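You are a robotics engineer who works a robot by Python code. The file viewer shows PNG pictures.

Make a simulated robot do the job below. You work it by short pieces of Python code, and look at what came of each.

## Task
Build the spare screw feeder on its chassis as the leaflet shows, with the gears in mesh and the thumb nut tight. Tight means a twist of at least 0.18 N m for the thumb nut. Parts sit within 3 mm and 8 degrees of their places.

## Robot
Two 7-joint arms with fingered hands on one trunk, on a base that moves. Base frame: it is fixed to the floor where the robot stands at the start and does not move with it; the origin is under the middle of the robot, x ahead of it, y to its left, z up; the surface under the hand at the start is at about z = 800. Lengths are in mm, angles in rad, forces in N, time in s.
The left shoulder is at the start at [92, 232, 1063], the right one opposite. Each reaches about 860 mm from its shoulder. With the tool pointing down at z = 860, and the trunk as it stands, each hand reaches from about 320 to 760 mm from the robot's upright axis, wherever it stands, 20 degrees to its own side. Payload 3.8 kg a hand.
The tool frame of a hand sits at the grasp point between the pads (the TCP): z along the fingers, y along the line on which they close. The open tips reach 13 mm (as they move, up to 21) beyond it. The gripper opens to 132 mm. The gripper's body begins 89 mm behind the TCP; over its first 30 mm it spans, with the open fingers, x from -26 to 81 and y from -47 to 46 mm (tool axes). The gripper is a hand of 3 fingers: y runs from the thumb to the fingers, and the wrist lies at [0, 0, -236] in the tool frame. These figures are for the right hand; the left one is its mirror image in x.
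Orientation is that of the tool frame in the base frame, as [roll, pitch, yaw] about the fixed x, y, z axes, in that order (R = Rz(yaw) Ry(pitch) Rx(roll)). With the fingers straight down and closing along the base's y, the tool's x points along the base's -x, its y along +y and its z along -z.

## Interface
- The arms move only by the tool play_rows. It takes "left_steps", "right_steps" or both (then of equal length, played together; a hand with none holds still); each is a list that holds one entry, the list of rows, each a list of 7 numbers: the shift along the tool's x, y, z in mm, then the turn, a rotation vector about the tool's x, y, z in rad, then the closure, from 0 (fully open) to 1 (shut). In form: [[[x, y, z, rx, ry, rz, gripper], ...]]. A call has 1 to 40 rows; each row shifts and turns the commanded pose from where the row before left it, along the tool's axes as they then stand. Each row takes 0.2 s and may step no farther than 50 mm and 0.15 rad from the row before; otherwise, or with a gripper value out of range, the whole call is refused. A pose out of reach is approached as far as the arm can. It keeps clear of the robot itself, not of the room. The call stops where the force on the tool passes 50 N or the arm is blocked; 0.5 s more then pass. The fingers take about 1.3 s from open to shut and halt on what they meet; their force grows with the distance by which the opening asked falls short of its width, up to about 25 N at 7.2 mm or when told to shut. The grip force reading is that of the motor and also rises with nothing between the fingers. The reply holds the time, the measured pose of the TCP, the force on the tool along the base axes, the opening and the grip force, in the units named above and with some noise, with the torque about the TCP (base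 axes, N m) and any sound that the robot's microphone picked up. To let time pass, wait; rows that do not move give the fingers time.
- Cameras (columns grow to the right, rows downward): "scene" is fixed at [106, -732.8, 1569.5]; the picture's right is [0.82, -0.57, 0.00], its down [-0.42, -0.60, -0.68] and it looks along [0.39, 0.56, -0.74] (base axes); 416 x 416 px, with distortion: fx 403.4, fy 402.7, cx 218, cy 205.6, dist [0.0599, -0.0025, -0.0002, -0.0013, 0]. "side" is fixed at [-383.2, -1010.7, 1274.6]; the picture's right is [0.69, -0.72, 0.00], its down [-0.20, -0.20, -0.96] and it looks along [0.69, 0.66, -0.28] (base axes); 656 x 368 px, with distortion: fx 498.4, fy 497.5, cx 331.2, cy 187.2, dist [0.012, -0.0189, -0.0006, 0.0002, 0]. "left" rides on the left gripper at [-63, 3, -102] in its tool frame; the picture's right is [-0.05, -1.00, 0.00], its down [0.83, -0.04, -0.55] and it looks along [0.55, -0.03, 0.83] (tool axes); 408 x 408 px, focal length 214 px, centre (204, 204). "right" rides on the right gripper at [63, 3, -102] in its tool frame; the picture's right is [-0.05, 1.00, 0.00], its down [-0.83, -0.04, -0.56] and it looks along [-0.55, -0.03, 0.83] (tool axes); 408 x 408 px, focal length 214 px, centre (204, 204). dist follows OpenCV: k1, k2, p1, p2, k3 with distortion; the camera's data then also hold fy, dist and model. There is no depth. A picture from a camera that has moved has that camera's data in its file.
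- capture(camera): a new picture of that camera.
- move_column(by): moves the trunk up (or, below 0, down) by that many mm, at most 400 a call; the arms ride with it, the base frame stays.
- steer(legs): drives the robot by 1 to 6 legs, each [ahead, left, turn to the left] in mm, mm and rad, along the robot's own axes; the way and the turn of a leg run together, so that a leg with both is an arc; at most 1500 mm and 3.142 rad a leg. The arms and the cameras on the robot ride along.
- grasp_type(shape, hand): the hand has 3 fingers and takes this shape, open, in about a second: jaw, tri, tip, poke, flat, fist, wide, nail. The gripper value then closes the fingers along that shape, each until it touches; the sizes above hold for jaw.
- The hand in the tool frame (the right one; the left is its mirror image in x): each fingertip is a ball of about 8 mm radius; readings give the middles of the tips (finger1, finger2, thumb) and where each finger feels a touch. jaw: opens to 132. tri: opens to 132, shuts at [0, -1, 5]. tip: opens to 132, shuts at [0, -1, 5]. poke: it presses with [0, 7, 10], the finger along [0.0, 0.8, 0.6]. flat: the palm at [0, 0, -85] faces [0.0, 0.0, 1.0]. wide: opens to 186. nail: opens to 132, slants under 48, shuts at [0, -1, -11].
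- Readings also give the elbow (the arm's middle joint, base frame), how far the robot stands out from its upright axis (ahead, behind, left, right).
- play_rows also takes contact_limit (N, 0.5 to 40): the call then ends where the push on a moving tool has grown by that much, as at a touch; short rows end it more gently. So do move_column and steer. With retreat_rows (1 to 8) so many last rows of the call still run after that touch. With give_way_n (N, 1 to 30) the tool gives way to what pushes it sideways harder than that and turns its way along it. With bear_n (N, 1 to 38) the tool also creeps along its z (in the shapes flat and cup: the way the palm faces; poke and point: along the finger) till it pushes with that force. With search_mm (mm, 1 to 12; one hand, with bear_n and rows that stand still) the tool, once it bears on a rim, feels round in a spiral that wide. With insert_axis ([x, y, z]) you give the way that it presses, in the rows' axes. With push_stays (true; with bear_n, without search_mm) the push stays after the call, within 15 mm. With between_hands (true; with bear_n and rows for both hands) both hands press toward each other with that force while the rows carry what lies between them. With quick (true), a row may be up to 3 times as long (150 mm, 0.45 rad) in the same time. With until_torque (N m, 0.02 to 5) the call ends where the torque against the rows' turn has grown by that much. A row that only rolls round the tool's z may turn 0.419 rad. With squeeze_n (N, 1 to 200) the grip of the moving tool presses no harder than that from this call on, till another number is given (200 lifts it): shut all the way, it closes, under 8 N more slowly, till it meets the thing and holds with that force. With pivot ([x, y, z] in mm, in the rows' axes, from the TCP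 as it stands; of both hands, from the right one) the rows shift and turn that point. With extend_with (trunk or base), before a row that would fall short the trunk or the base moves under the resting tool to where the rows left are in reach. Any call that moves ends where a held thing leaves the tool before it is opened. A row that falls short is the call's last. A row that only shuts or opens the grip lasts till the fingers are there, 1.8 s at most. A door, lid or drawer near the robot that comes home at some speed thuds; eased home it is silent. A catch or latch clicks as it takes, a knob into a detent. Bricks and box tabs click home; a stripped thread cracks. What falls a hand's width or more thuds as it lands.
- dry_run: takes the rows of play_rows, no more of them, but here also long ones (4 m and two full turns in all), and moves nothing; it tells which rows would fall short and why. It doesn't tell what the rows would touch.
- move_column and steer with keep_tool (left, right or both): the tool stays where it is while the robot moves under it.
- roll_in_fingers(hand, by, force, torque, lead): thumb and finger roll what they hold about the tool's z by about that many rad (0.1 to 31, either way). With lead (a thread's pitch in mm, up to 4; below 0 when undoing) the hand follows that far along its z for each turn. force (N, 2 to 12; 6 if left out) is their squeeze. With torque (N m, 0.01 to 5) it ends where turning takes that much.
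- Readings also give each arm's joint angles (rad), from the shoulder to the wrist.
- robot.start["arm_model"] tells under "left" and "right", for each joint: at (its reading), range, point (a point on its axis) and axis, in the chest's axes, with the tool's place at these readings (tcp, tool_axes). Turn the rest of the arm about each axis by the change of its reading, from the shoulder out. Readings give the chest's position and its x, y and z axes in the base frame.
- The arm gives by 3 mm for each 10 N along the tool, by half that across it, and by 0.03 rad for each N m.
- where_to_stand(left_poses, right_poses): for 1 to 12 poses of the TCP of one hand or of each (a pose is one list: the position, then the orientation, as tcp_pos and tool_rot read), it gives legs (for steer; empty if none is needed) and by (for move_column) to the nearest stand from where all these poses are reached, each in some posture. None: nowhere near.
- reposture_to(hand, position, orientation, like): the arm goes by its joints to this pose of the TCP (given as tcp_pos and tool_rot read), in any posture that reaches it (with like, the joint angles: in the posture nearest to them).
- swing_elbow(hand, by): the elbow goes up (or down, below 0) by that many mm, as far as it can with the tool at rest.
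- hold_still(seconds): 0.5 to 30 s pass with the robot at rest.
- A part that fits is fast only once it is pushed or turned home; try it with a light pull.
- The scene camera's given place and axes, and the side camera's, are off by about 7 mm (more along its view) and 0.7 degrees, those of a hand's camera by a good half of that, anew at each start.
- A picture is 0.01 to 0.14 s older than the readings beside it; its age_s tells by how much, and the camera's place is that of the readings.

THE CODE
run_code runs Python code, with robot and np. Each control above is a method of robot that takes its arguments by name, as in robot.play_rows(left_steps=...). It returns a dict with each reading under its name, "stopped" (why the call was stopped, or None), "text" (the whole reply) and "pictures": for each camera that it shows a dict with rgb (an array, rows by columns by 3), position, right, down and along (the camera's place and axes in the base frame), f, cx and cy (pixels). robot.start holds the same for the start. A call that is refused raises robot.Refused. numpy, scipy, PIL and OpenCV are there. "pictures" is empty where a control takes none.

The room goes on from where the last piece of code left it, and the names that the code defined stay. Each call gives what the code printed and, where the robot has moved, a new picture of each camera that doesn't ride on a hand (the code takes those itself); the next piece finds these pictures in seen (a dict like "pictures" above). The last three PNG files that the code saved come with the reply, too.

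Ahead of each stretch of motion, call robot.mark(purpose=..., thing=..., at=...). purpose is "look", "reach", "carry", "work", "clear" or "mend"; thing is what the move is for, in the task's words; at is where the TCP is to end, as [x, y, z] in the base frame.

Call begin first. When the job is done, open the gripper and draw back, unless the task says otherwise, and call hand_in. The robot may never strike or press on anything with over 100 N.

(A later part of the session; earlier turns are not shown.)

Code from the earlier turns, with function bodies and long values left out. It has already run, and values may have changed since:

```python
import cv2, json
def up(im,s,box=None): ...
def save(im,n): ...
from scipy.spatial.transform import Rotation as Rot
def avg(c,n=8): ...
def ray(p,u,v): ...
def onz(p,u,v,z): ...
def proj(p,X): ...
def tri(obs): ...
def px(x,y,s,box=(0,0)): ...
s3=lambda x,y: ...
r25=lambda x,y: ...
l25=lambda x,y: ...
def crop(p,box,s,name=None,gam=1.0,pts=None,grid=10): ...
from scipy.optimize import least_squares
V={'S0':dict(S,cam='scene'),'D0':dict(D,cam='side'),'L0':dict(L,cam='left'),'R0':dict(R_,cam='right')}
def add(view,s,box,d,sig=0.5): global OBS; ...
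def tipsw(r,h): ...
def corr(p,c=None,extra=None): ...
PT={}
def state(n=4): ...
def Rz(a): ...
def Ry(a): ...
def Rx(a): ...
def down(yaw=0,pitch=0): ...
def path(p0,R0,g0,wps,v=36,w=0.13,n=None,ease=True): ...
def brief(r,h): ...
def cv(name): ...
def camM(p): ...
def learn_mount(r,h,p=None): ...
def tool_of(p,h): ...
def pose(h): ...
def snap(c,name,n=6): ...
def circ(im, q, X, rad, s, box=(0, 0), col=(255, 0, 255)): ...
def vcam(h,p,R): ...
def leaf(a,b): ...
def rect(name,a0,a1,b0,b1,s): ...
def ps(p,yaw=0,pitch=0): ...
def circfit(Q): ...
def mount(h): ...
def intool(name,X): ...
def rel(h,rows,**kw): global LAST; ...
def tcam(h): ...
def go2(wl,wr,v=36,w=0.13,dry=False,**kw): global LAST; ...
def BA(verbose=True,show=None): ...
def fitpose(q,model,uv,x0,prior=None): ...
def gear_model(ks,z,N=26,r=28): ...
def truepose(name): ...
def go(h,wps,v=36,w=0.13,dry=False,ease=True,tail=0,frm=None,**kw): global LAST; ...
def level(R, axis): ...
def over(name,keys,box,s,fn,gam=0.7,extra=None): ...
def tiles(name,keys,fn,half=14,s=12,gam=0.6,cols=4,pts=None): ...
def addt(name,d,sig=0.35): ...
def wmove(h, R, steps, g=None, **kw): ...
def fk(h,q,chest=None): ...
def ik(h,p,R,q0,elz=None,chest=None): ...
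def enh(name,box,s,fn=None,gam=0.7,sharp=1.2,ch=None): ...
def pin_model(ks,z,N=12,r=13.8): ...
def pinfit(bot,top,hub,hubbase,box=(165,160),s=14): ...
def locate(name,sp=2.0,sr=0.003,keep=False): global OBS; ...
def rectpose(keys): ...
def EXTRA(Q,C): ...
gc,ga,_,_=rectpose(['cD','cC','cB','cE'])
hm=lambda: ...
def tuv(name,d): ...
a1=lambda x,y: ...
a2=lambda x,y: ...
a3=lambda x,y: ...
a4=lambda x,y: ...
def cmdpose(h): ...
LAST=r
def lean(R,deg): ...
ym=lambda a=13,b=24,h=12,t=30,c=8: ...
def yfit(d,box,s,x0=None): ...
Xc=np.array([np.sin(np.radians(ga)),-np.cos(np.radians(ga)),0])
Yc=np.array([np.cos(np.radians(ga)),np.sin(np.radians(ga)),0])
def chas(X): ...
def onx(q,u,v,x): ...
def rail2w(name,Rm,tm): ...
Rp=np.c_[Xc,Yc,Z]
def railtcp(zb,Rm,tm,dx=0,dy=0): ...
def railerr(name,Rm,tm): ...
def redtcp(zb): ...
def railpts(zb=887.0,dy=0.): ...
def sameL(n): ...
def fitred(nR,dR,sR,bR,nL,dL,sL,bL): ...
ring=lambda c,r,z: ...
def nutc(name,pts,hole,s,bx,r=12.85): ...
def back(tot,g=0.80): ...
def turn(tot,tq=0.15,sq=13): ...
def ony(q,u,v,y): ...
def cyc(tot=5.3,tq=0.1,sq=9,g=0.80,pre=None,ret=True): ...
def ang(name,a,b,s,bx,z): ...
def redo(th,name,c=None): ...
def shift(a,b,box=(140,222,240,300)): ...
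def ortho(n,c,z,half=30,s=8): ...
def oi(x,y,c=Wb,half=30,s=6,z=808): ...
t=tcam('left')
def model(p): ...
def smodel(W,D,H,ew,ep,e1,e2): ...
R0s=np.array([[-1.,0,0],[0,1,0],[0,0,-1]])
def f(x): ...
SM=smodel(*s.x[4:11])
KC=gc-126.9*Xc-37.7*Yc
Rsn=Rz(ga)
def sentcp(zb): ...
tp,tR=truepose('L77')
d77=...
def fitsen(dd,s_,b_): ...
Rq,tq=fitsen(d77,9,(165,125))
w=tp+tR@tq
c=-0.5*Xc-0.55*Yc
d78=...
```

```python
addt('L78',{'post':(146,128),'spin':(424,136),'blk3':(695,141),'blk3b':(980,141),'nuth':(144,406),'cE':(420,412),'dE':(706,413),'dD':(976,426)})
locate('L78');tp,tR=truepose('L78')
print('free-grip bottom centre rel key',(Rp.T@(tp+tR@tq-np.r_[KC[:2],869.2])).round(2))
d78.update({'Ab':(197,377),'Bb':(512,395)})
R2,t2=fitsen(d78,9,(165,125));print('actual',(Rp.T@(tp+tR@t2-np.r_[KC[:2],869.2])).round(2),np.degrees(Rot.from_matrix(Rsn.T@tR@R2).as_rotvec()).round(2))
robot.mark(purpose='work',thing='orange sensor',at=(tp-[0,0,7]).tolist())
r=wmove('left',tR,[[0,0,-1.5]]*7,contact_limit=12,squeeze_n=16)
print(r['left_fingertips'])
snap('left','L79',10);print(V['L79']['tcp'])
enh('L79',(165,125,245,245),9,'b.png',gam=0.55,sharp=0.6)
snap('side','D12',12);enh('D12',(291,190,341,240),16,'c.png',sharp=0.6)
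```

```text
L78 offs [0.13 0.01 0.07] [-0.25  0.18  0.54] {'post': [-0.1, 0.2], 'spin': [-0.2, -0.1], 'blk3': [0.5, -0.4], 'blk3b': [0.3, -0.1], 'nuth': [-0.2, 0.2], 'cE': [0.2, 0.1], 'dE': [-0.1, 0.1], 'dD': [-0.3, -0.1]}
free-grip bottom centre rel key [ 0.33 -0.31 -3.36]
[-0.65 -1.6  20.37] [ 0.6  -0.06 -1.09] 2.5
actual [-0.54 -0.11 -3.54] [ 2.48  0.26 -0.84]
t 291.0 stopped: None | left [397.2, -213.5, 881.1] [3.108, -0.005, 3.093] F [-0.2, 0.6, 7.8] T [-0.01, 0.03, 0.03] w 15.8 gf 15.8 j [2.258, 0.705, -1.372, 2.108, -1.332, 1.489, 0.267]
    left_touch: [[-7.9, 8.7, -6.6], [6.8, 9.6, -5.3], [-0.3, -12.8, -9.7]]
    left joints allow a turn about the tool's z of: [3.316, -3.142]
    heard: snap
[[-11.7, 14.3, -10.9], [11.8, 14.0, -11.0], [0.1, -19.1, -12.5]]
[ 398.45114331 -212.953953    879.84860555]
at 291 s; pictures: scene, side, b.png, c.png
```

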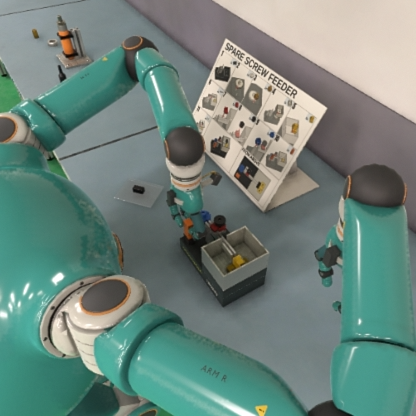

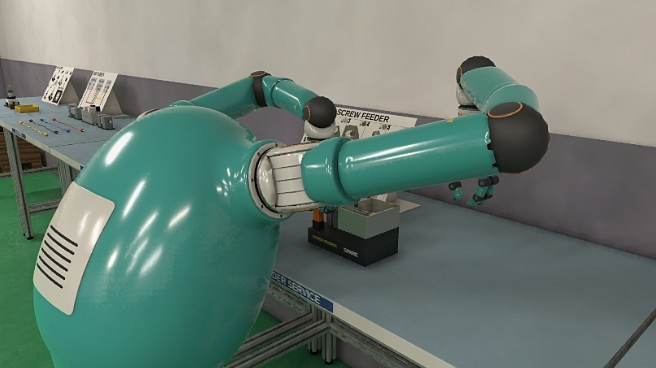

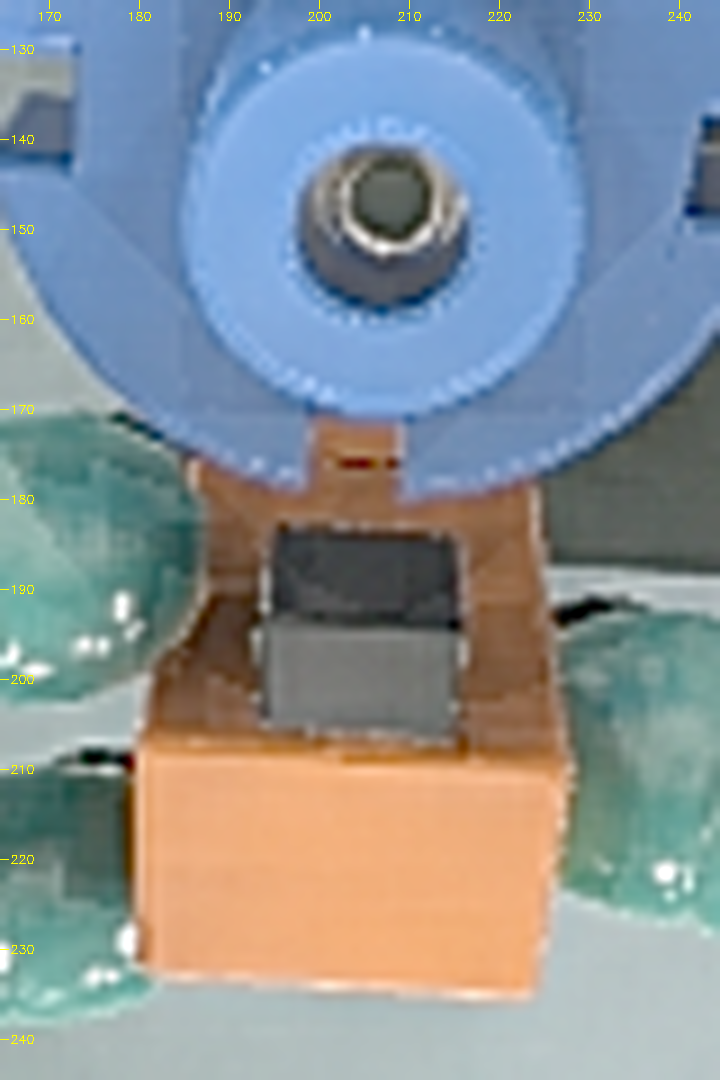

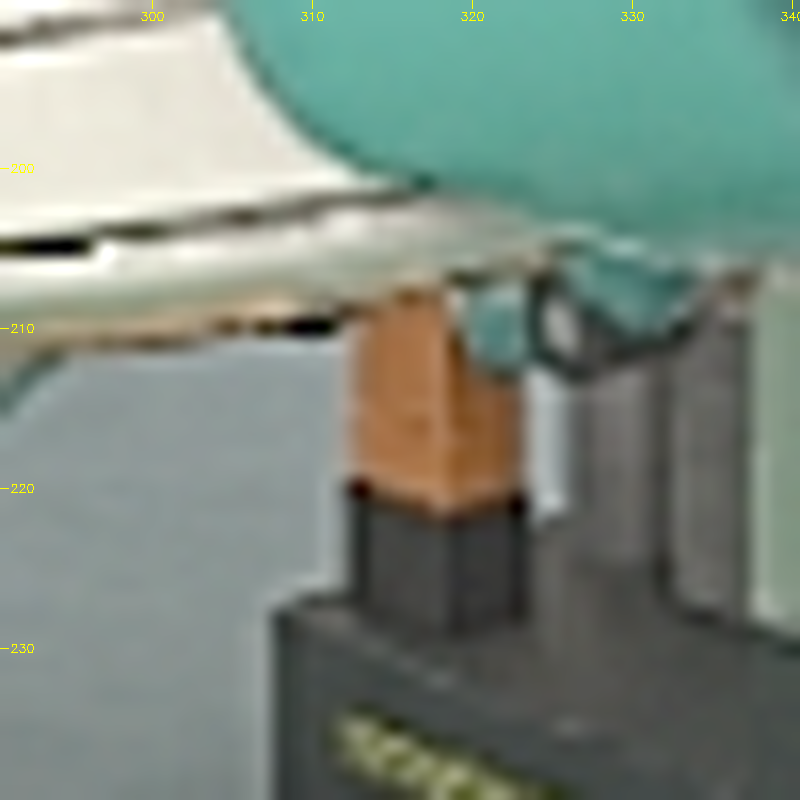

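```python
lc=np.mean([PT[k] for k in('lid1','lid2','lid3','lid4')],0);print(lc,[PT[k].round(1) for k in('lid1','lid2','lid3','lid4')])
T=[]
for n in V:
    if n=='tmp' or V[n]['cam'] not in('left','right'):continue
    q=cv(n);dd=lc-q['position']
    if dd@q['along']<=0: continue
    uv=proj(q,[PT[k] for k in('lid1','lid2','lid3','lid4')]+[lc])
    ins=((uv>0)&(uv<408)).all(1)
    if ins[4] and np.linalg.norm(dd)<420: print(n,uv[4].round(),round(np.linalg.norm(dd)),ins.sum(),end='; ')
def ortho2(n,c,z,ang_,hx,hy,s,gam=0.8):
    R=Rz(ang_);X,Y=np.meshgrid(np.linspace(-hx,hx,int(2*hx*s)),np.linspace(hy,-hy,int(2*hy*s)))
    P_=np.c_[X.ravel(),Y.ravel(),np.zeros(X.size)]@R.T+np.r_[c[:2],z]
    uv=proj(cv(n),P_).reshape(*X.shape,2).astype(np.float32)
    im=cv2.remap(V[n]['rgb'],uv[...,0],uv[...,1],cv2.INTER_LANCZOS4).astype(float)
    m=np.median(im.reshape(-1,3),0);im=np.clip(128+(im-m)*2.5,0,255).astype(np.uint8)
    cv2.putText(im,n,(4,18),0,0.6,(255,255,0),2);return im
la=np.degrees(np.arctan2(*((PT['lid2']-PT['lid1']+PT['lid3']-PT['lid4'])[1::-1])));print(la)
ims=[ortho2(n,lc,804.2,la,68,56,4.5) for n in('L0','L27','L3','L19')]
save(np.vstack([np.hstack(ims[:2]),np.hstack(ims[2:])]),'a.png')
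```

```text
[389.66591774  32.16897826 804.16084592] [array([392.1, 101.2, 804.2]), array([456.1,  12.6, 804.2]), array([387. , -37.2, 804.1]), array([323.5,  52. , 804.2])]
L0 [203. 158.] 307 5; L3 [189. 276.] 284 5; L4 [184. 316.] 255 5; L5 [182. 324.] 252 5; L6 [238. 283.] 288 5; L7 [242. 317.] 266 5; L8 [243. 322.] 264 5; L9 [240. 297.] 279 5; L10 [246. 323.] 263 5; L11 [244. 325.] 262 5; L12 [245. 314.] 268 5; L13 [239. 302.] 275 5; L14 [249. 332.] 259 5; L15 [249. 339.] 256 5; L16 [247. 317.] 266 5; L17 [250. 339.] 257 5; L18 [245. 308.] 271 5; L25 [362. 106.] 243 3; L26 [363. 105.] 243 3; L27 [362. 105.] 243 3; L67 [ 71. 324.] 326 5; L68 [ 53. 353.] 311 4; L69 [ 50. 358.] 309 4; L70 [ 59. 343.] 313 4; -54.37041562756811
at 291 s; pictures: a.png
```

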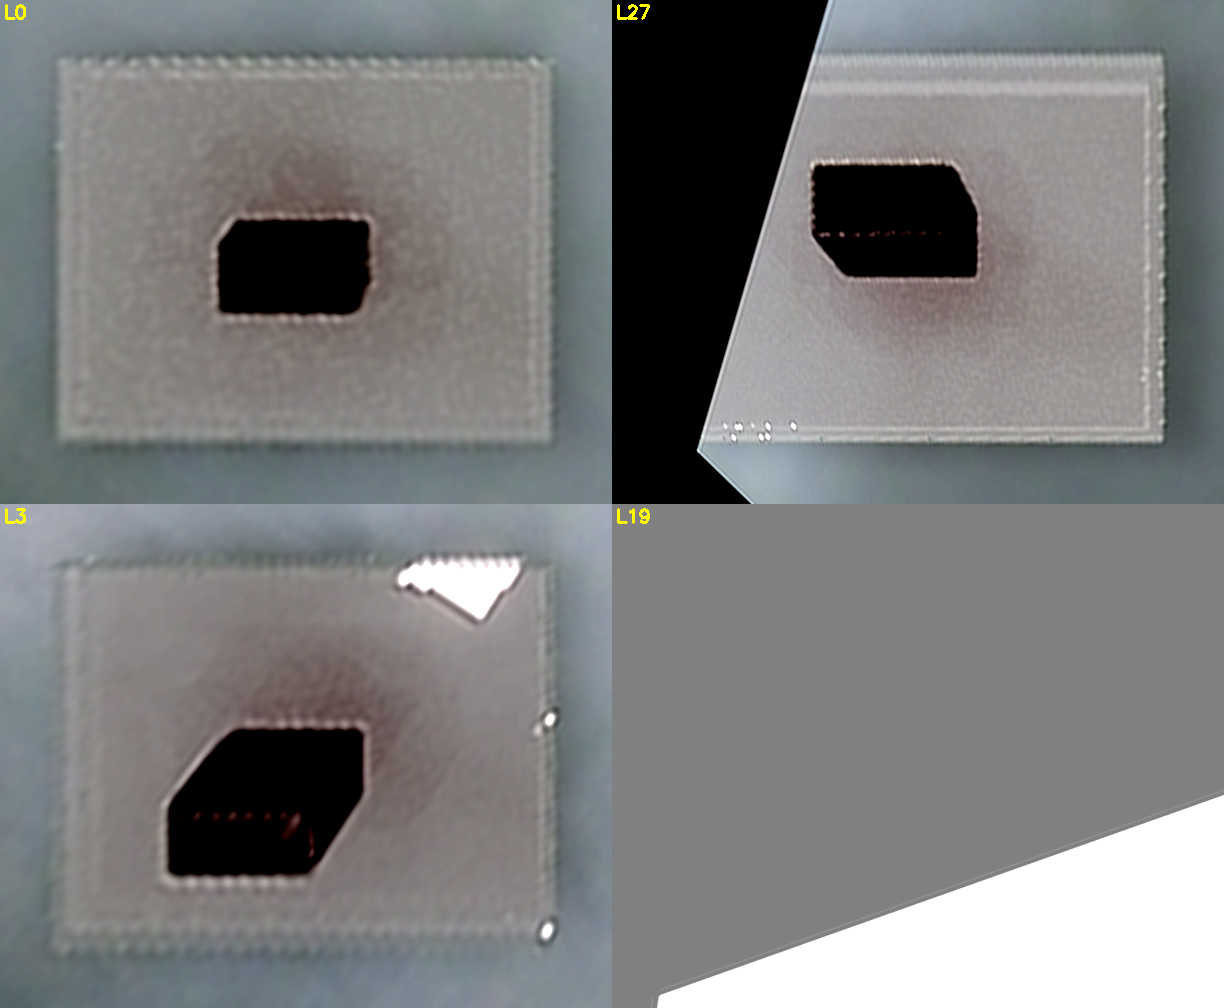

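```python
Rl_=down(la);lp=np.r_[lc[:2],826.]+Rl_@np.array([0,1.3,0])
p0,Rc=pose('left')
wps=[(p0+[0,0,36],down(-3),0.78),(np.array([396,-165,932.]),down(-12),0.78),(np.array([391,0,885.]),down(-48),0.79),(np.r_[lp[:2],850],Rl_,0.79),(lp,Rl_,0.79)]
go('left',wps,v=34,dry=True)
robot.mark(purpose='clear',thing='orange sensor',at=(p0+[0,0,36]).tolist())
r=rel('left',[[0,0,-2.3,0,0,0,1],[0,0,0,0,0,0,0.78]])
robot.mark(purpose='reach',thing='clear lid',at=[*lp[:2],803])
r=go('left',wps,v=34,tail=1)
print(r['left_fingertips'])
snap('left','L80',10);print(V['L80']['tcp'])
over('L80',['lid1','lid2','lid3','lid4'],(60,60,350,300),3.5,'a.png',gam=0.8)
enh('L80',(165,140,240,235),10,'b.png',gam=0.5,sharp=0.6)
snap('scene','S7',10);u,v=proj(cv('S7'),PT['post'])[0].astype(int);enh('S7',(u-35,v-25,u+75,v+75),8,'c.png',sharp=0.6)
```

```text
12 left hand would fall short: row 12 (row 12: joint 4, 6 at its end (1 is at the shoulder); short by 12.0 mm and 0.0 rad; another posture of the arm reaches the last pose; with extend_with the robot looks for a place from which the rows are in reach)
left fingertips at the last pose, as now bent (base frame): [[408.0, 31.0, 834.0], [394.0, 51.0, 834.0], [374.0, 22.0, 835.0]]
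t 292.2 stopped: None | left [397.8, -212.8, 879.2] [3.106, -0.004, 3.094] F [0.0, 0.1, -0.1] T [0.0, -0.01, 0.0] w 26.7 gf 0.0 j [2.257, 0.703, -1.374, 2.108, -1.333, 1.489, 0.269]
    left joints allow a turn about the tool's z of: [3.316, -3.142]
t 295.2 stopped: None | left [391.3, 32.9, 826.3] [3.14, 0.0, 2.196] F [-0.7, 0.0, 0.3] T [0.01, 0.0, 0.04] w 26.8 gf 0.0 j [1.045, 1.178, -0.281, 2.513, -1.576, 1.997, -1.126]
    left joints allow a turn about the tool's z of: [1.745, -4.014]
[[-12.1, 23.2, -11.6], [11.9, 23.0, -10.9], [-0.3, -23.7, -12.1]]
[391.95172943  34.74906761 827.45784654]
at 295 s; pictures: scene, side, a.png, b.png, c.png
```

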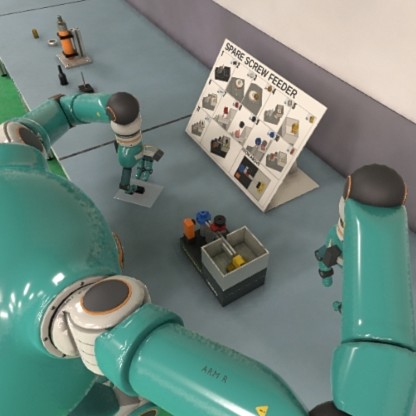

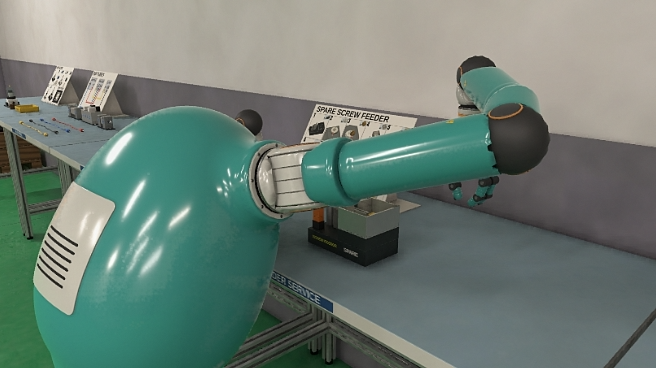

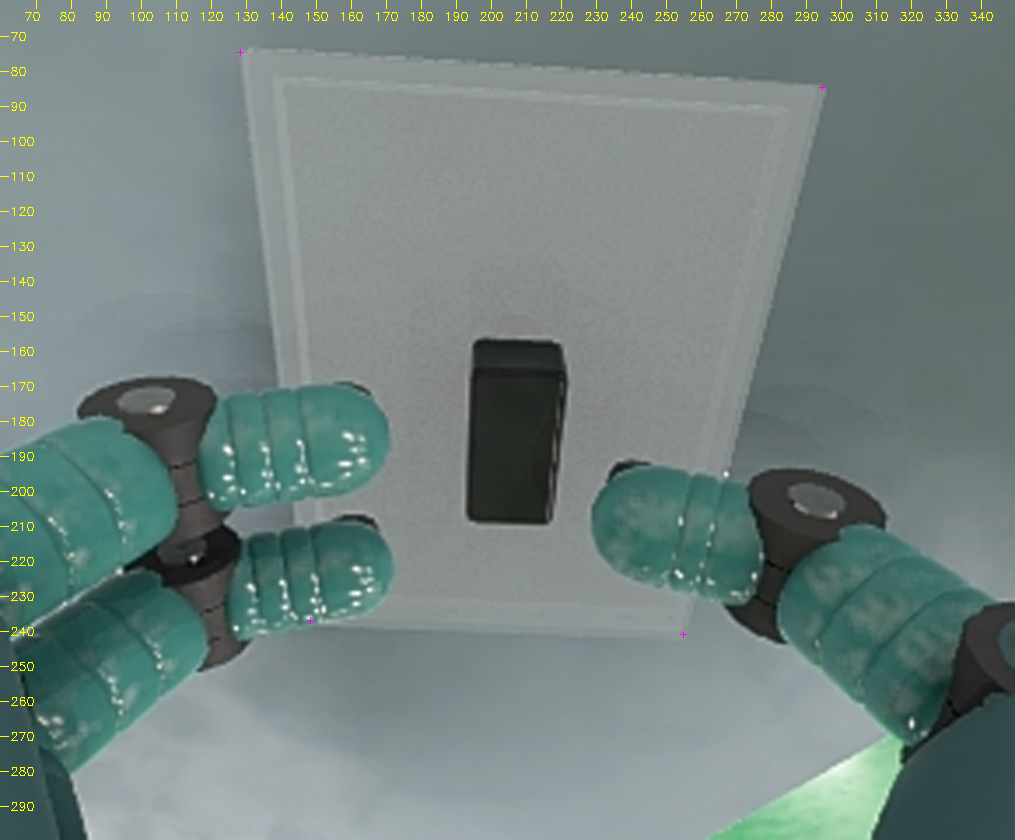

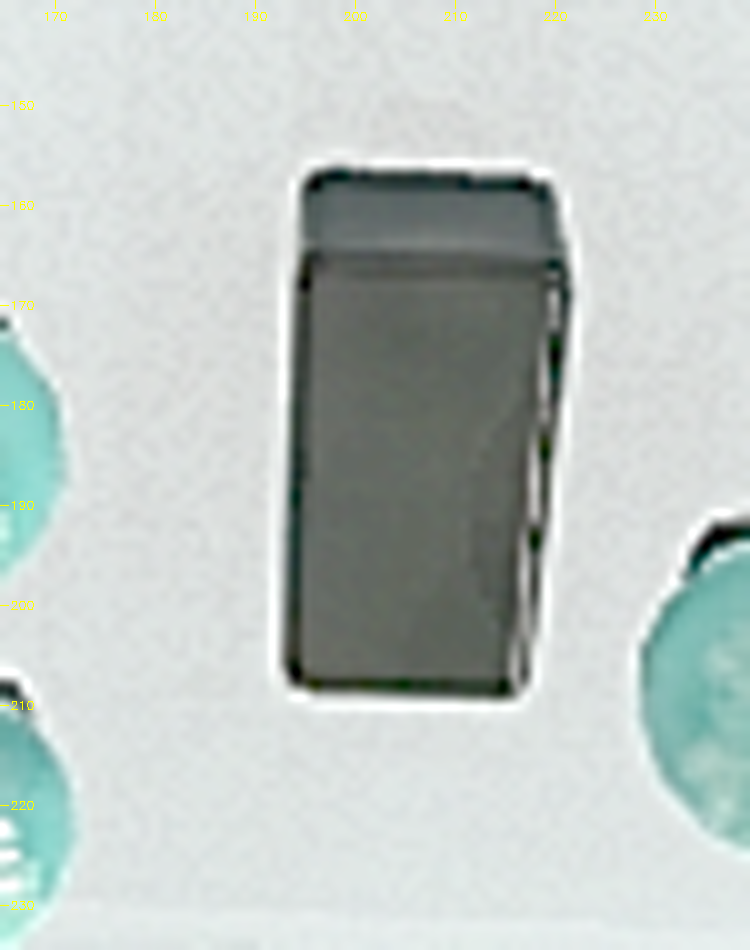

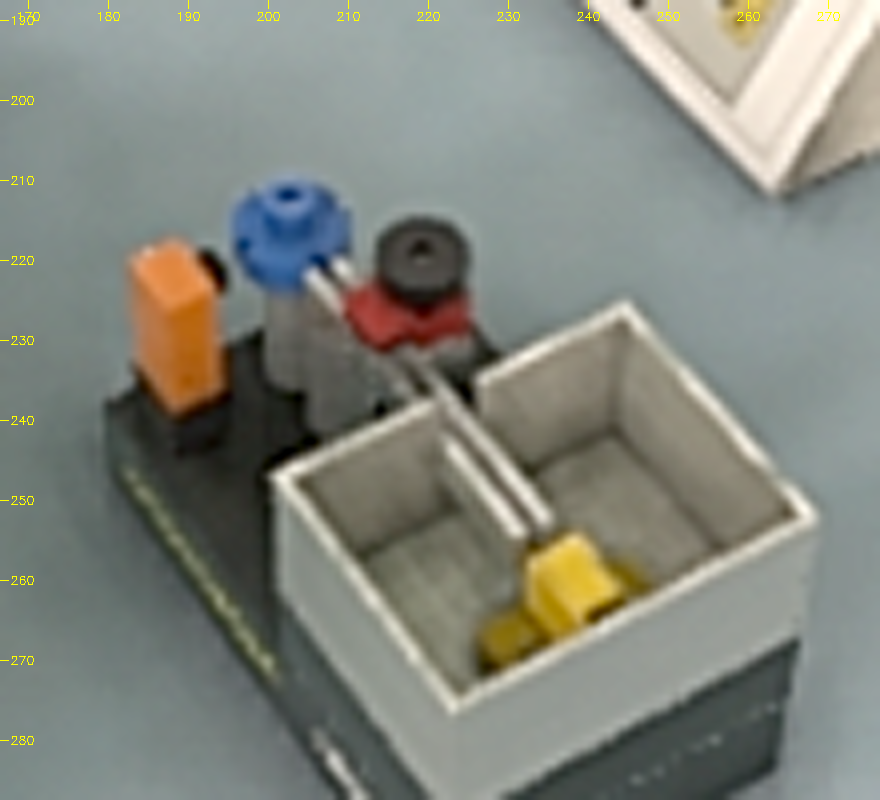

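```python
q=cv('L80');bx=(165,140)
for zk in(819,820,821):
    K=np.array([onz(q,*px(x,y,10,bx),zk) for x,y in[(296,255),(572,268),(526,701),(280,692)]]);print(zk,K.mean(0).round(1),np.linalg.norm(K[0]-K[1]).round(1),np.linalg.norm(K[0]-K[3]).round(1),((K[0]+K[1])/2).round(1))
print('base near',((onz(q,*px(303,166,10,bx),804.2)+onz(q,*px(553,177,10,bx),804.2))/2).round(1))
LC=np.array([onz(q,*px(x,y,3.5,(60,60)),804.2) for x,y in[(241,48),(826,85),(688,638)]]);print(LC.round(1),((LC[0]+LC[2])/2).round(1))
lct=intool('L80',(LC[0]+LC[2])/2);print(lct)
g=0.79;dx,dy=lct[0],lct[1]+0.9
rows=[[dx/2,dy/2,6,0,0,0,g],[dx/2,dy/2,9,0,0,0,g],[0,0,6.5,0,0,0,g],[0,0,2.5,0,0,0,g]]
print(robot.dry_run(left_steps=[rows])['text'])
print(LAST['left_elbow'])
q0=np.array(LAST['left_joint angles'])
for z in(827,803):
  for el in(None,1100,1180,1260):
    qq,e=ik('left',np.r_[lc[:2],z],Rl_,q0,elz=el);print(z,el,qq.round(2),round(e,2),fk('left',qq)[2][3].round())
```

```text
819 [389.1  32.8 819. ] 15.4 29.6 [397.7  20.8 819. ]
820 [389.5  32.4 820. ] 15.3 29.3 [398.   20.5 820. ]
821 [389.9  32.  821. ] 15.1 29.1 [398.3  20.2 821. ]
base near [397.5  21.2 804.2]
[[456.2  12.1 804.2]
 [386.8 -37.7 804.2]
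 [321.8  52.  804.2]] [389.   32.  804.2]
[-0.49770617 -4.07492256 23.24403797]
left hand would fall short: row 1 (row 1: joint 4, 6 at its end (1 is at the shoulder); short by 5.0 mm and 0.0 rad; another posture of the arm reaches the last pose; with extend_with the robot looks for a place from which the rows are in reach)
left fingertips at the last pose, as now bent (base frame): [[414.0, 34.0, 813.0], [400.0, 54.0, 813.0], [368.0, 17.0, 814.0]]
[313.9, 295.3, 941.1]
827 None [ 1.05  1.17 -0.28  2.51 -1.58  2.01 -1.12] 1.14 [315. 293. 938.]
827 1100 [ 1.63  1.57 -1.04  2.51 -1.48  1.48 -1.16] 7.61 [ 308.  316. 1089.]
827 1180 [ 2.62  1.55 -2.21  2.51 -1.47  1.12 -1.2 ] 6.83 [ 306.  286. 1192.]
827 1260 [ 2.91  1.41 -2.57  2.51 -1.44  0.93 -1.2 ] 3.93 [ 307.  256. 1240.]
803 None [ 0.97  1.12 -0.29  2.51 -1.68  2.01 -1.16] 0.78 [304. 291. 917.]
803 1100 [ 1.69  1.57 -1.23  2.51 -1.57  1.4  -1.15] 8.07 [ 312.  313. 1091.]
803 1180 [ 2.58  1.5  -2.27  2.51 -1.57  1.04 -1.15] 5.86 [ 319.  279. 1189.]
803 1260 [ 2.81  1.37 -2.57  2.51 -1.55  0.87 -1.13] 3.55 [ 325.  248. 1233.]
at 295 s; pictures: scene, side
```

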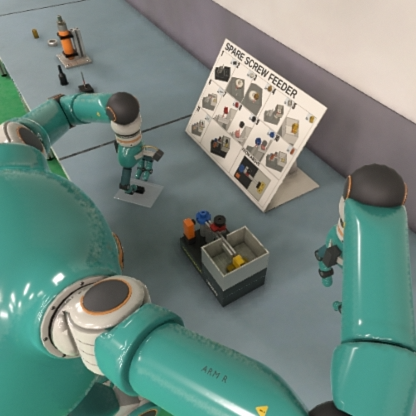

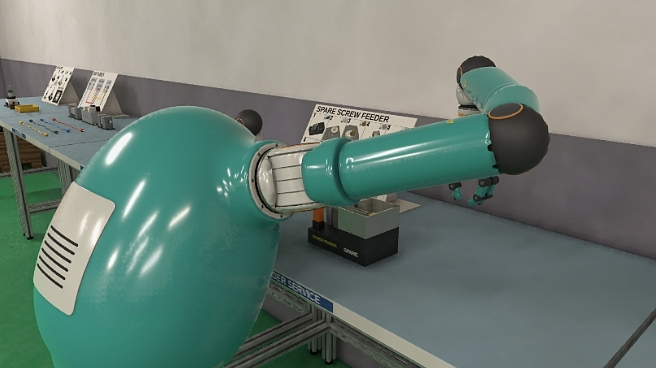

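```python
robot.mark(purpose='reach',thing='clear lid',at=[389,32,803])
r=robot.steer(legs=[[-50,0,0]],keep_tool='left');LAST=r
print(r['text'])
snap('left','L81',10);print(V['L81']['tcp'])
over('L81',['lid1','lid2','lid3','lid4'],(60,60,350,300),3.5,'a.png',gam=0.8)
```

```text
clock: 297.0
left_tcp_pos: [392.1, 31.6, 826.9]
left_tool_rot: [3.138, 0.0, 2.196]
left_force: [-0.7, 0.7, 0.1]
left_ft_torque: [0.01, -0.01, -0.02]
left_grip_width: 26.8
left_grasp_force: 0.1
left_shape: nail
left_fingertips: [[-12.1, 23.2, -11.6], [11.9, 23.0, -10.9], [-0.3, -23.7, -12.1]]
left_joint angles: [1.126, 1.14, -0.347, 2.34, -1.648, 2.002, -1.25]
left_elbow: [285.0, 284.1, 942.7]
right_tcp_pos: [441.4, -544.8, 972.6]
right_tool_rot: [-3.14, -0.006, -0.17]
right_force: [-0.5, -0.2, 0.1]
right_ft_torque: [0.02, 0.01, -0.02]
right_grip_width: 27.3
right_grasp_force: 0.0
right_shape: jaw
right_fingertips: [[11.8, 22.4, 4.6], [-11.8, 21.9, 6.4], [0.1, -23.3, 4.0]]
right_joint angles: [1.984, 1.754, -1.108, 1.995, -1.211, 1.747, -0.635]
right_elbow: [210.1, -725.9, 1143.7]
trunk travel left (down, up): [-353.0, 129.0]
robot x, y, heading: [7.3, -198.2, 0.002]
stands out: [519.0, 280.0, 558.0, 599.0]
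chest position: [54.5, -199.9, 1051.9]
chest axes: [[0.8756, -0.0014, -0.483], [0.0016, 1.0, 0.0], [0.483, -0.0007, 0.8756]]
[392.7710619   33.54368312 826.33750853]
at 297 s; pictures: scene, side, a.png
```

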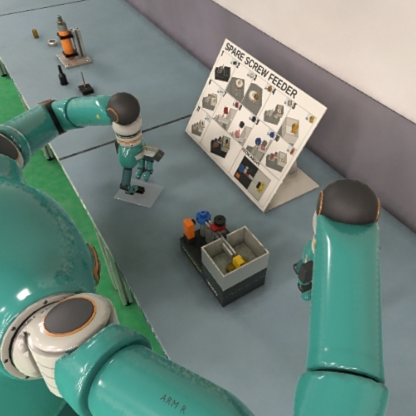

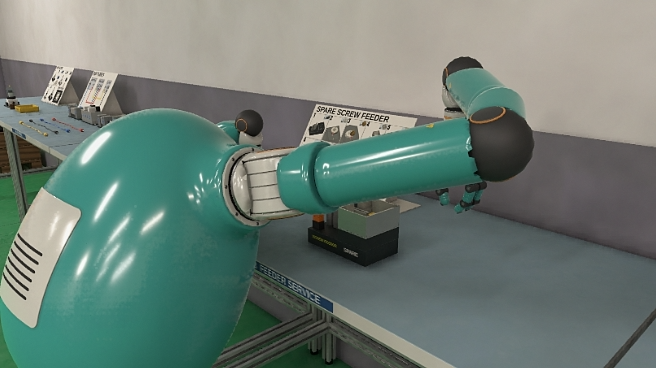

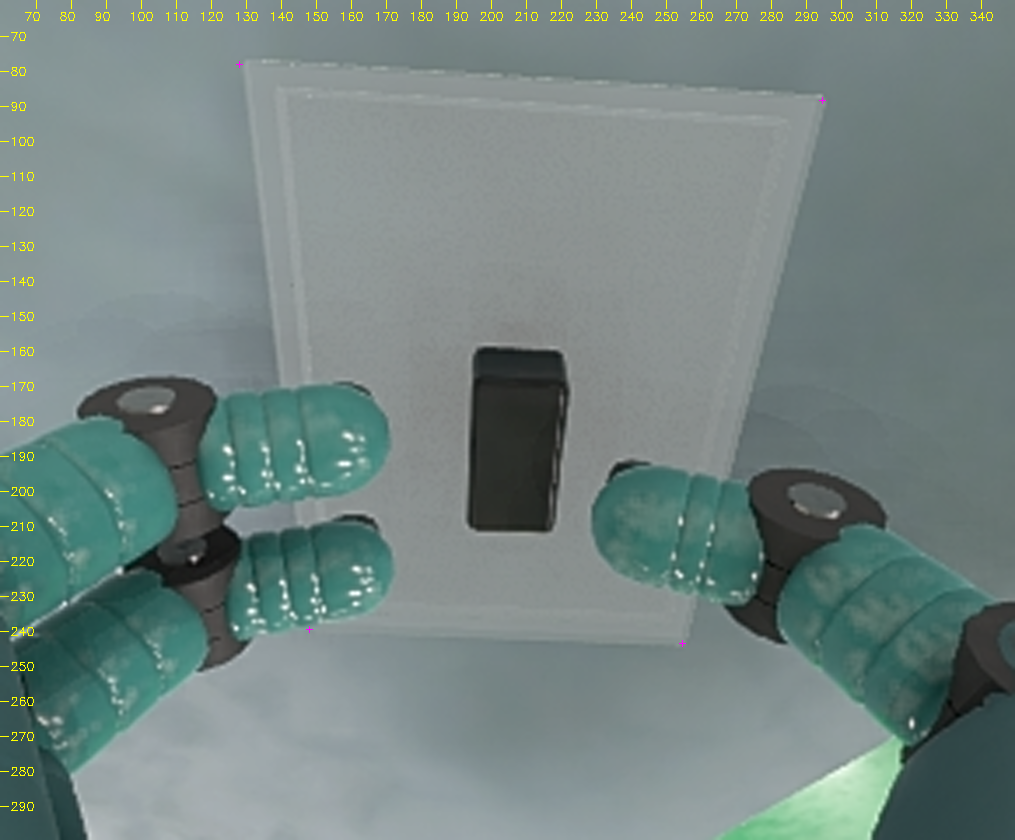

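```python
q=cv('L81')
LC=np.array([onz(q,*px(x,y,3.5,(60,60)),804.2) for x,y in[(242,59),(826,96),(688,647)]]);lct=intool('L81',(LC[0]+LC[2])/2);print(lct)
dd=(LC[1]-LC[2]);de=LC[0]-LC[1];print(np.degrees(np.arctan2(dd[1],dd[0])),np.degrees(np.arctan2(de[1],de[0]))-90)
g=0.79;dx,dy=lct[0],lct[1]+0.9
rows=[[dx/2,dy/2,6,0,0,0,g],[dx/2,dy/2,9,0,0,0,g],[0,0,6.5,0,0,0,g],[0,0,2.0,0,0,0,g]]
print(robot.dry_run(left_steps=[rows])['text'])
HC=np.mean([PT[k] for k in('H1','H2','H3','H4')],0);print(HC)
go('left',[(np.r_[lc[:2],803],Rl_,1),(np.r_[lc[:2]+[0,-5],860],Rl_,1),(np.array([400,-60,950.]),down(-38),1),(np.array([425,-300,965.]),down(-6),1),(np.r_[HC[:2],935],down(ga),1),(np.r_[HC[:2],918],down(ga),1)],dry=True)
```

```text
[ 1.01327426 -4.25621032 22.12559799]
-53.89908559138799 -54.297254894774916
every row is in reach
left fingertips at the last pose, as now bent (base frame): [[414.0, 36.0, 815.0], [400.0, 55.0, 815.0], [368.0, 18.0, 815.0]]
[ 429.39633475 -343.73613696  918.1751544 ]
17 every row is in reach
left fingertips at the last pose, as now bent (base frame): [[440.0, -322.0, 930.0], [416.0, -320.0, 930.0], [426.0, -368.0, 931.0]]
at 297 s; pictures: scene, side
```

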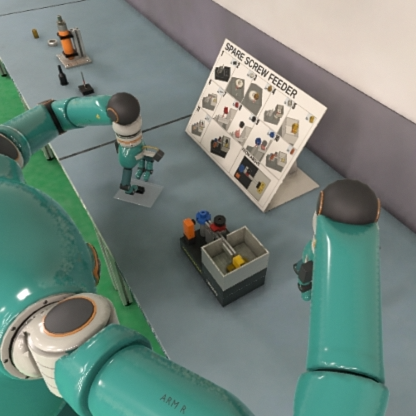

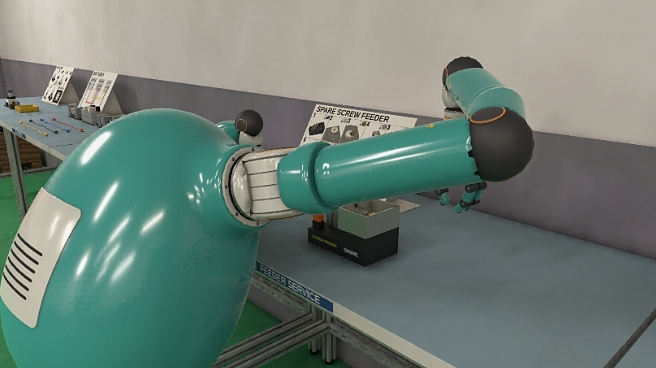

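```python
rows=[[dx/2,dy/2,6,0,0,0,g],[dx/2,dy/2,9,0,0,0,g],[0,0,6,0,0,0,g],[0,0,1.8,0,0,0,g]]
r=rel('left',rows)
snap('left','L82',6)
r=rel('left',[[0,0,0,0,0,0,1]],squeeze_n=12)
print(r['left_fingertips'])
snap('left','L83',8)
if len([x for x in (r.get('left_touch') or []) if x])==3:
    robot.mark(purpose='carry',thing='clear lid',at=[390,31,818])
    r=rel('left',[[0,0,-3,0,0,0,1],[0,0,-5,0,0,0,1],[0,0,-7,0,0,0,1]])
    print(r['left_fingertips'])
snap('left','L84',10);print(V['L83']['tcp'],V['L84']['tcp'])
crop(V['L83'],(90,60,330,290),4,'a.png',0.8);enh('L84',(90,60,330,290),4,'b.png',gam=1.0,sharp=0.8)
```

```text
t 298.3 stopped: None | left [387.0, 32.1, 805.0] [3.138, 0.0, 2.194] F [0.1, -0.5, 0.0] T [0.01, 0.0, 0.0] w 26.8 gf 0.1 j [1.14, 1.234, -0.482, 2.36, -1.672, 1.852, -1.248]
    left joints allow a turn about the tool's z of: [1.745, -4.189]
t 299.8 stopped: None | left [386.9, 32.1, 804.8] [3.138, 0.0, 2.194] F [0.7, 1.1, 0.6] T [0.02, -0.02, -0.01] w 12.0 gf 11.8 j [1.138, 1.232, -0.482, 2.36, -1.674, 1.852, -1.248]
    left_mean force: [0.22, 0.08, 0.01]
    left_touch: [[-11.7, 7.2, -11.0], [11.7, 7.8, -10.4], [-0.1, -9.1, -11.8]]
    left joints allow a turn about the tool's z of: [1.745, -4.189]
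[[-12.6, 13.0, -11.3], [11.5, 13.1, -10.6], [0.0, -14.5, -11.7]]
t 300.7 stopped: None | left [387.8, 31.3, 818.5] [3.138, 0.0, 2.194] F [0.1, 0.7, -0.9] T [-0.03, 0.02, -0.01] w 11.7 gf 11.9 j [1.23, 1.306, -0.55, 2.363, -1.602, 1.794, -1.23]
    left_touch: [[-12.2, 6.6, -10.5], [12.2, 6.9, -10.6], [0.4, -9.9, -11.9]]
    left joints allow a turn about the tool's z of: [1.745, -4.189]
[[-12.6, 13.0, -11.3], [11.5, 13.1, -10.6], [0.0, -14.5, -11.7]]
[387.90978656  31.37412543 803.63745148] [388.72015338  33.78510361 819.24921758]
at 301 s; pictures: scene, side, a.png, b.png
```

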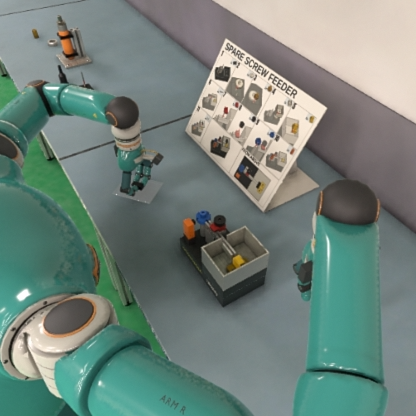

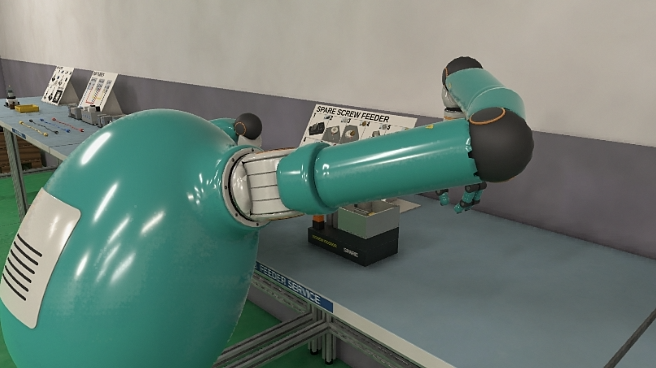

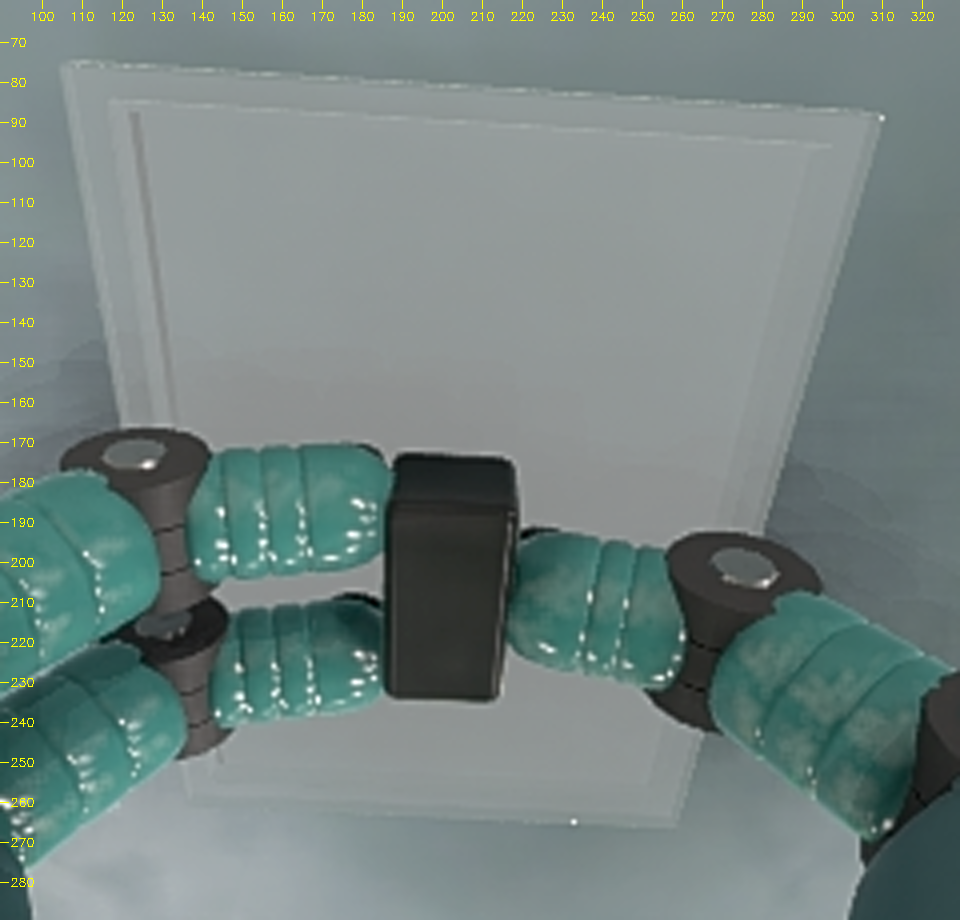

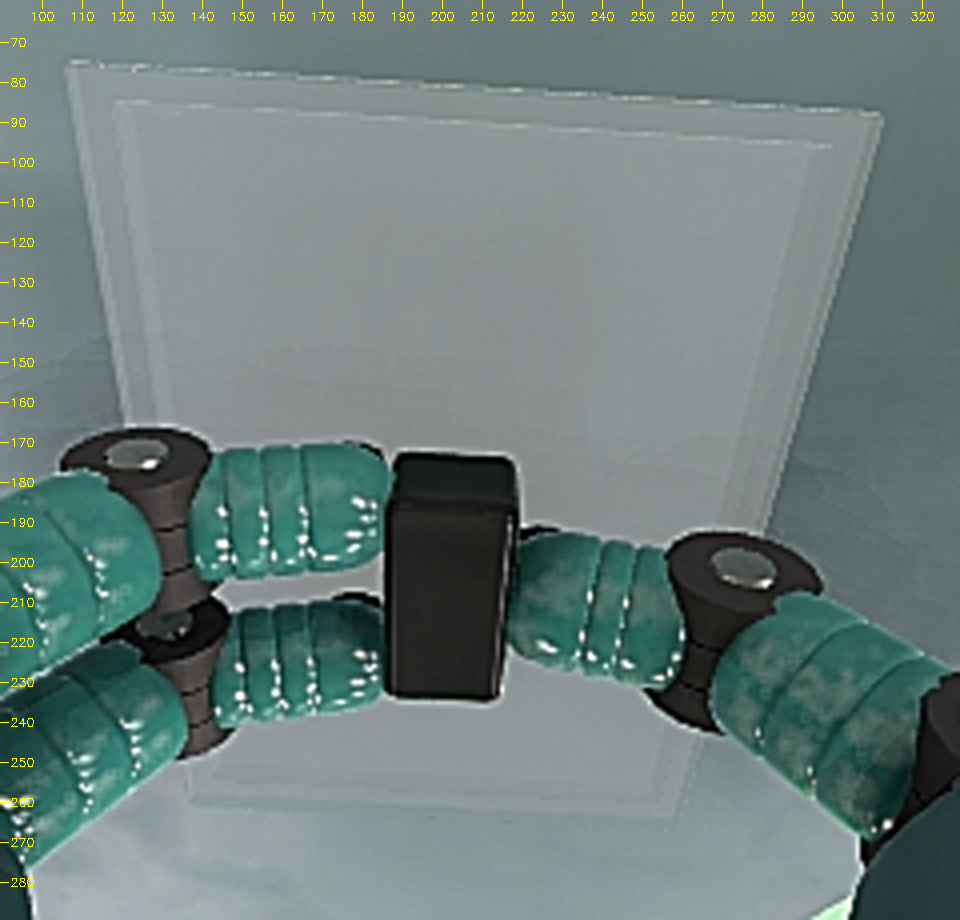

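```python
bx=(90,60)
cs=[(63,61),(886,114),(679,829),(190,808)]
for zz in(-1,0,1):
    K=np.array([onz(t,*px(x,y,4,bx),zz) for x,y in cs]);print(zz,K.mean(0).round(2),[round(float(np.linalg.norm(K[i]-K[(i+1)%4])),1) for i in range(4)])
K=np.array([onz(t,*px(x,y,4,bx),0) for x,y in cs]);ld=K.mean(0)
d1=(K[2]+K[3]-K[0]-K[1]);d2=(K[0]+K[3]-K[1]-K[2]);ly=0.5*(np.degrees(np.arctan2(d1[1],d1[0]))+np.degrees(np.arctan2(d2[1],d2[0]))-90);print('yaw in tool',ly)
Ki=np.array([onz(t,*px(x,y,4,bx),2.) for x,y in [(112,99),(833,146)]]);print('plug',Ki.round(1))
RT=down(ga)@Rz(-ly);pT=np.r_[HC[:2],931]-RT@ld;print(pT)
p0,Rc=pose('left')
wps=[(p0+[1,-4,50],down(-52),1),(np.array([398,-55,948.]),down(-38),1),(np.array([415,-200,962.]),down(-18),1),(np.array([427,-322,955.]),down(-4),1),(pT,RT,1)]
rows=path(p0,Rc,1,wps,34,0.12);p,R=p0.copy(),Rc.copy()
for rw in rows:
    p=p+R@np.array(rw[:3]);R=R@Rot.from_rotvec(rw[3:6]).as_matrix();Q=p+K@R.T;print('y',Q[:,1].min().round(),Q[:,1].max().round(),'bottom z',round(Q[:,2].min()-5),end=' | ')
go('left',wps,v=34,w=0.12,dry=True)
```

```text
-1 [-0.31 -1.48 -1.  ] [85.4, 112.0, 85.7, 110.7]
0 [ 0.3  -1.51  0.  ] [86.2, 113.1, 86.6, 111.8]
1 [ 0.91 -1.55  1.  ] [87.1, 114.2, 87.4, 112.9]
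yaw in tool 0.3651954475179764
plug [[-52.7  37.8   2. ]
 [-52.3 -40.8   2. ]]
[ 429.76702551 -342.23635947  931.        ]
y -38.0 103.0 bottom z 833 | y -42.0 99.0 bottom z 866 | y -57.0 84.0 bottom z 895 | y -84.0 55.0 bottom z 922 | y -115.0 22.0 bottom z 940 | y -144.0 -9.0 bottom z 947 | y -176.0 -45.0 bottom z 951 | y -209.0 -83.0 bottom z 955 | y -242.0 -121.0 bottom z 957 | y -273.0 -159.0 bottom z 957 | y -307.0 -199.0 bottom z 956 | y -340.0 -238.0 bottom z 954 | y -367.0 -272.0 bottom z 951 | y -383.0 -290.0 bottom z 938 | y -389.0 -298.0 bottom z 926 | 15 every row is in reach
left fingertips at the last pose, as now bent (base frame): [[442.0, -331.0, 942.0], [418.0, -330.0, 942.0], [428.0, -359.0, 944.0]]
at 301 s; pictures: scene, side
```

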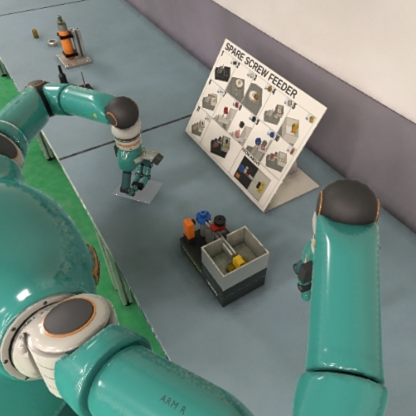

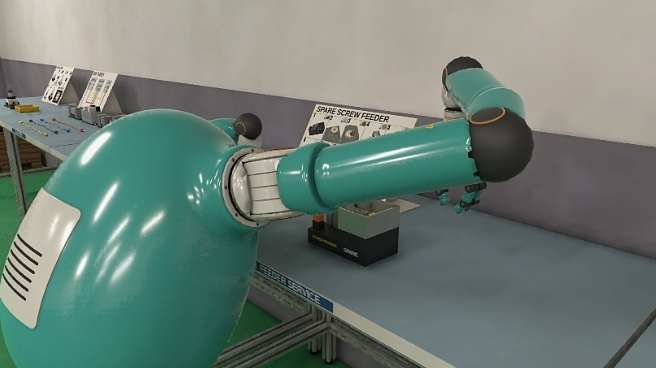

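```python
print(pT,RT)
for w in wps: print(np.round(w[0],1),w[2])
print(pose('left'))
print(ld,K)
print({k:np.round(PT[k],1) for k in ['H1','H2','H3','H4','cF','cH','post','nuth']})
```

```text
[ 429.76702551 -342.23635947  931.        ] [[-0.99899184  0.0448922   0.        ]
 [ 0.0448922   0.99899184  0.        ]
 [ 0.          0.         -1.        ]]
[389.7  29.8 869.2] 1
[398. -55. 948.] 1
[ 415. -200.  962.] 1
[ 427. -322.  955.] 1
[ 429.8 -342.2  931. ] 1
(array([388.72015338,  33.78510361, 819.24921758]), array([[-0.58391828,  0.81180896,  0.00237678],
       [ 0.8118119 ,  0.58391199,  0.00286951],
       [ 0.00094166,  0.00360506, -0.99999306]]))
[ 0.30298873 -1.5149066   0.        ] [[-56.09162802  41.52433714   0.        ]
 [-55.7690602  -44.68980886   0.        ]
 [ 57.37204667 -44.72075026   0.        ]
 [ 55.70059649  41.82659559   0.        ]]
{'H1': array([ 485.5, -304.6,  918.2]), 'H2': array([ 481.2, -388.4,  918.2]), 'H3': array([ 373.3, -382.9,  918.2]), 'H4': array([ 377.6, -299. ,  918.2]), 'cF': array([ 382.9, -194.6,  839.1]), 'cH': array([ 491.2, -200.2,  839.1]), 'post': array([ 435.7, -216.7,  909.8]), 'nuth': array([ 448.2, -262.7,  924.1])}
at 301 s; pictures: none, as the robot has not moved
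```

```python
robot.mark(purpose='carry',thing='clear lid',at=pT.tolist())
r=go('left',wps,v=34,w=0.12,tail=1)
snap('left','L85');snap('scene','S85');snap('side','D85')
enh('L85',(0,0,408,408),2,'a.png')
print(pose('left'))
```

```text
t 304.2 stopped: None | left [428.5, -344.3, 932.2] [-3.135, -0.002, 3.098] F [0.0, 0.5, -0.7] T [-0.01, 0.0, 0.04] w 11.6 gf 11.5 j [2.299, 0.344, -1.244, 1.419, -1.374, 1.662, -0.019]
    left_touch: [[-10.8, 7.4, -11.7], [12.0, 7.0, -10.8], [-0.3, -8.6, -11.7]]
    left joints allow a turn about the tool's z of: [2.967, -3.491]
(array([ 429.82207974, -343.53616466,  931.37024975]), array([[-0.99903654,  0.04387357, -0.001049  ],
       [ 0.04387978,  0.99901301, -0.00689757],
       [ 0.00074534, -0.00693695, -0.99997566]]))
at 304 s; pictures: scene, side, a.png
```

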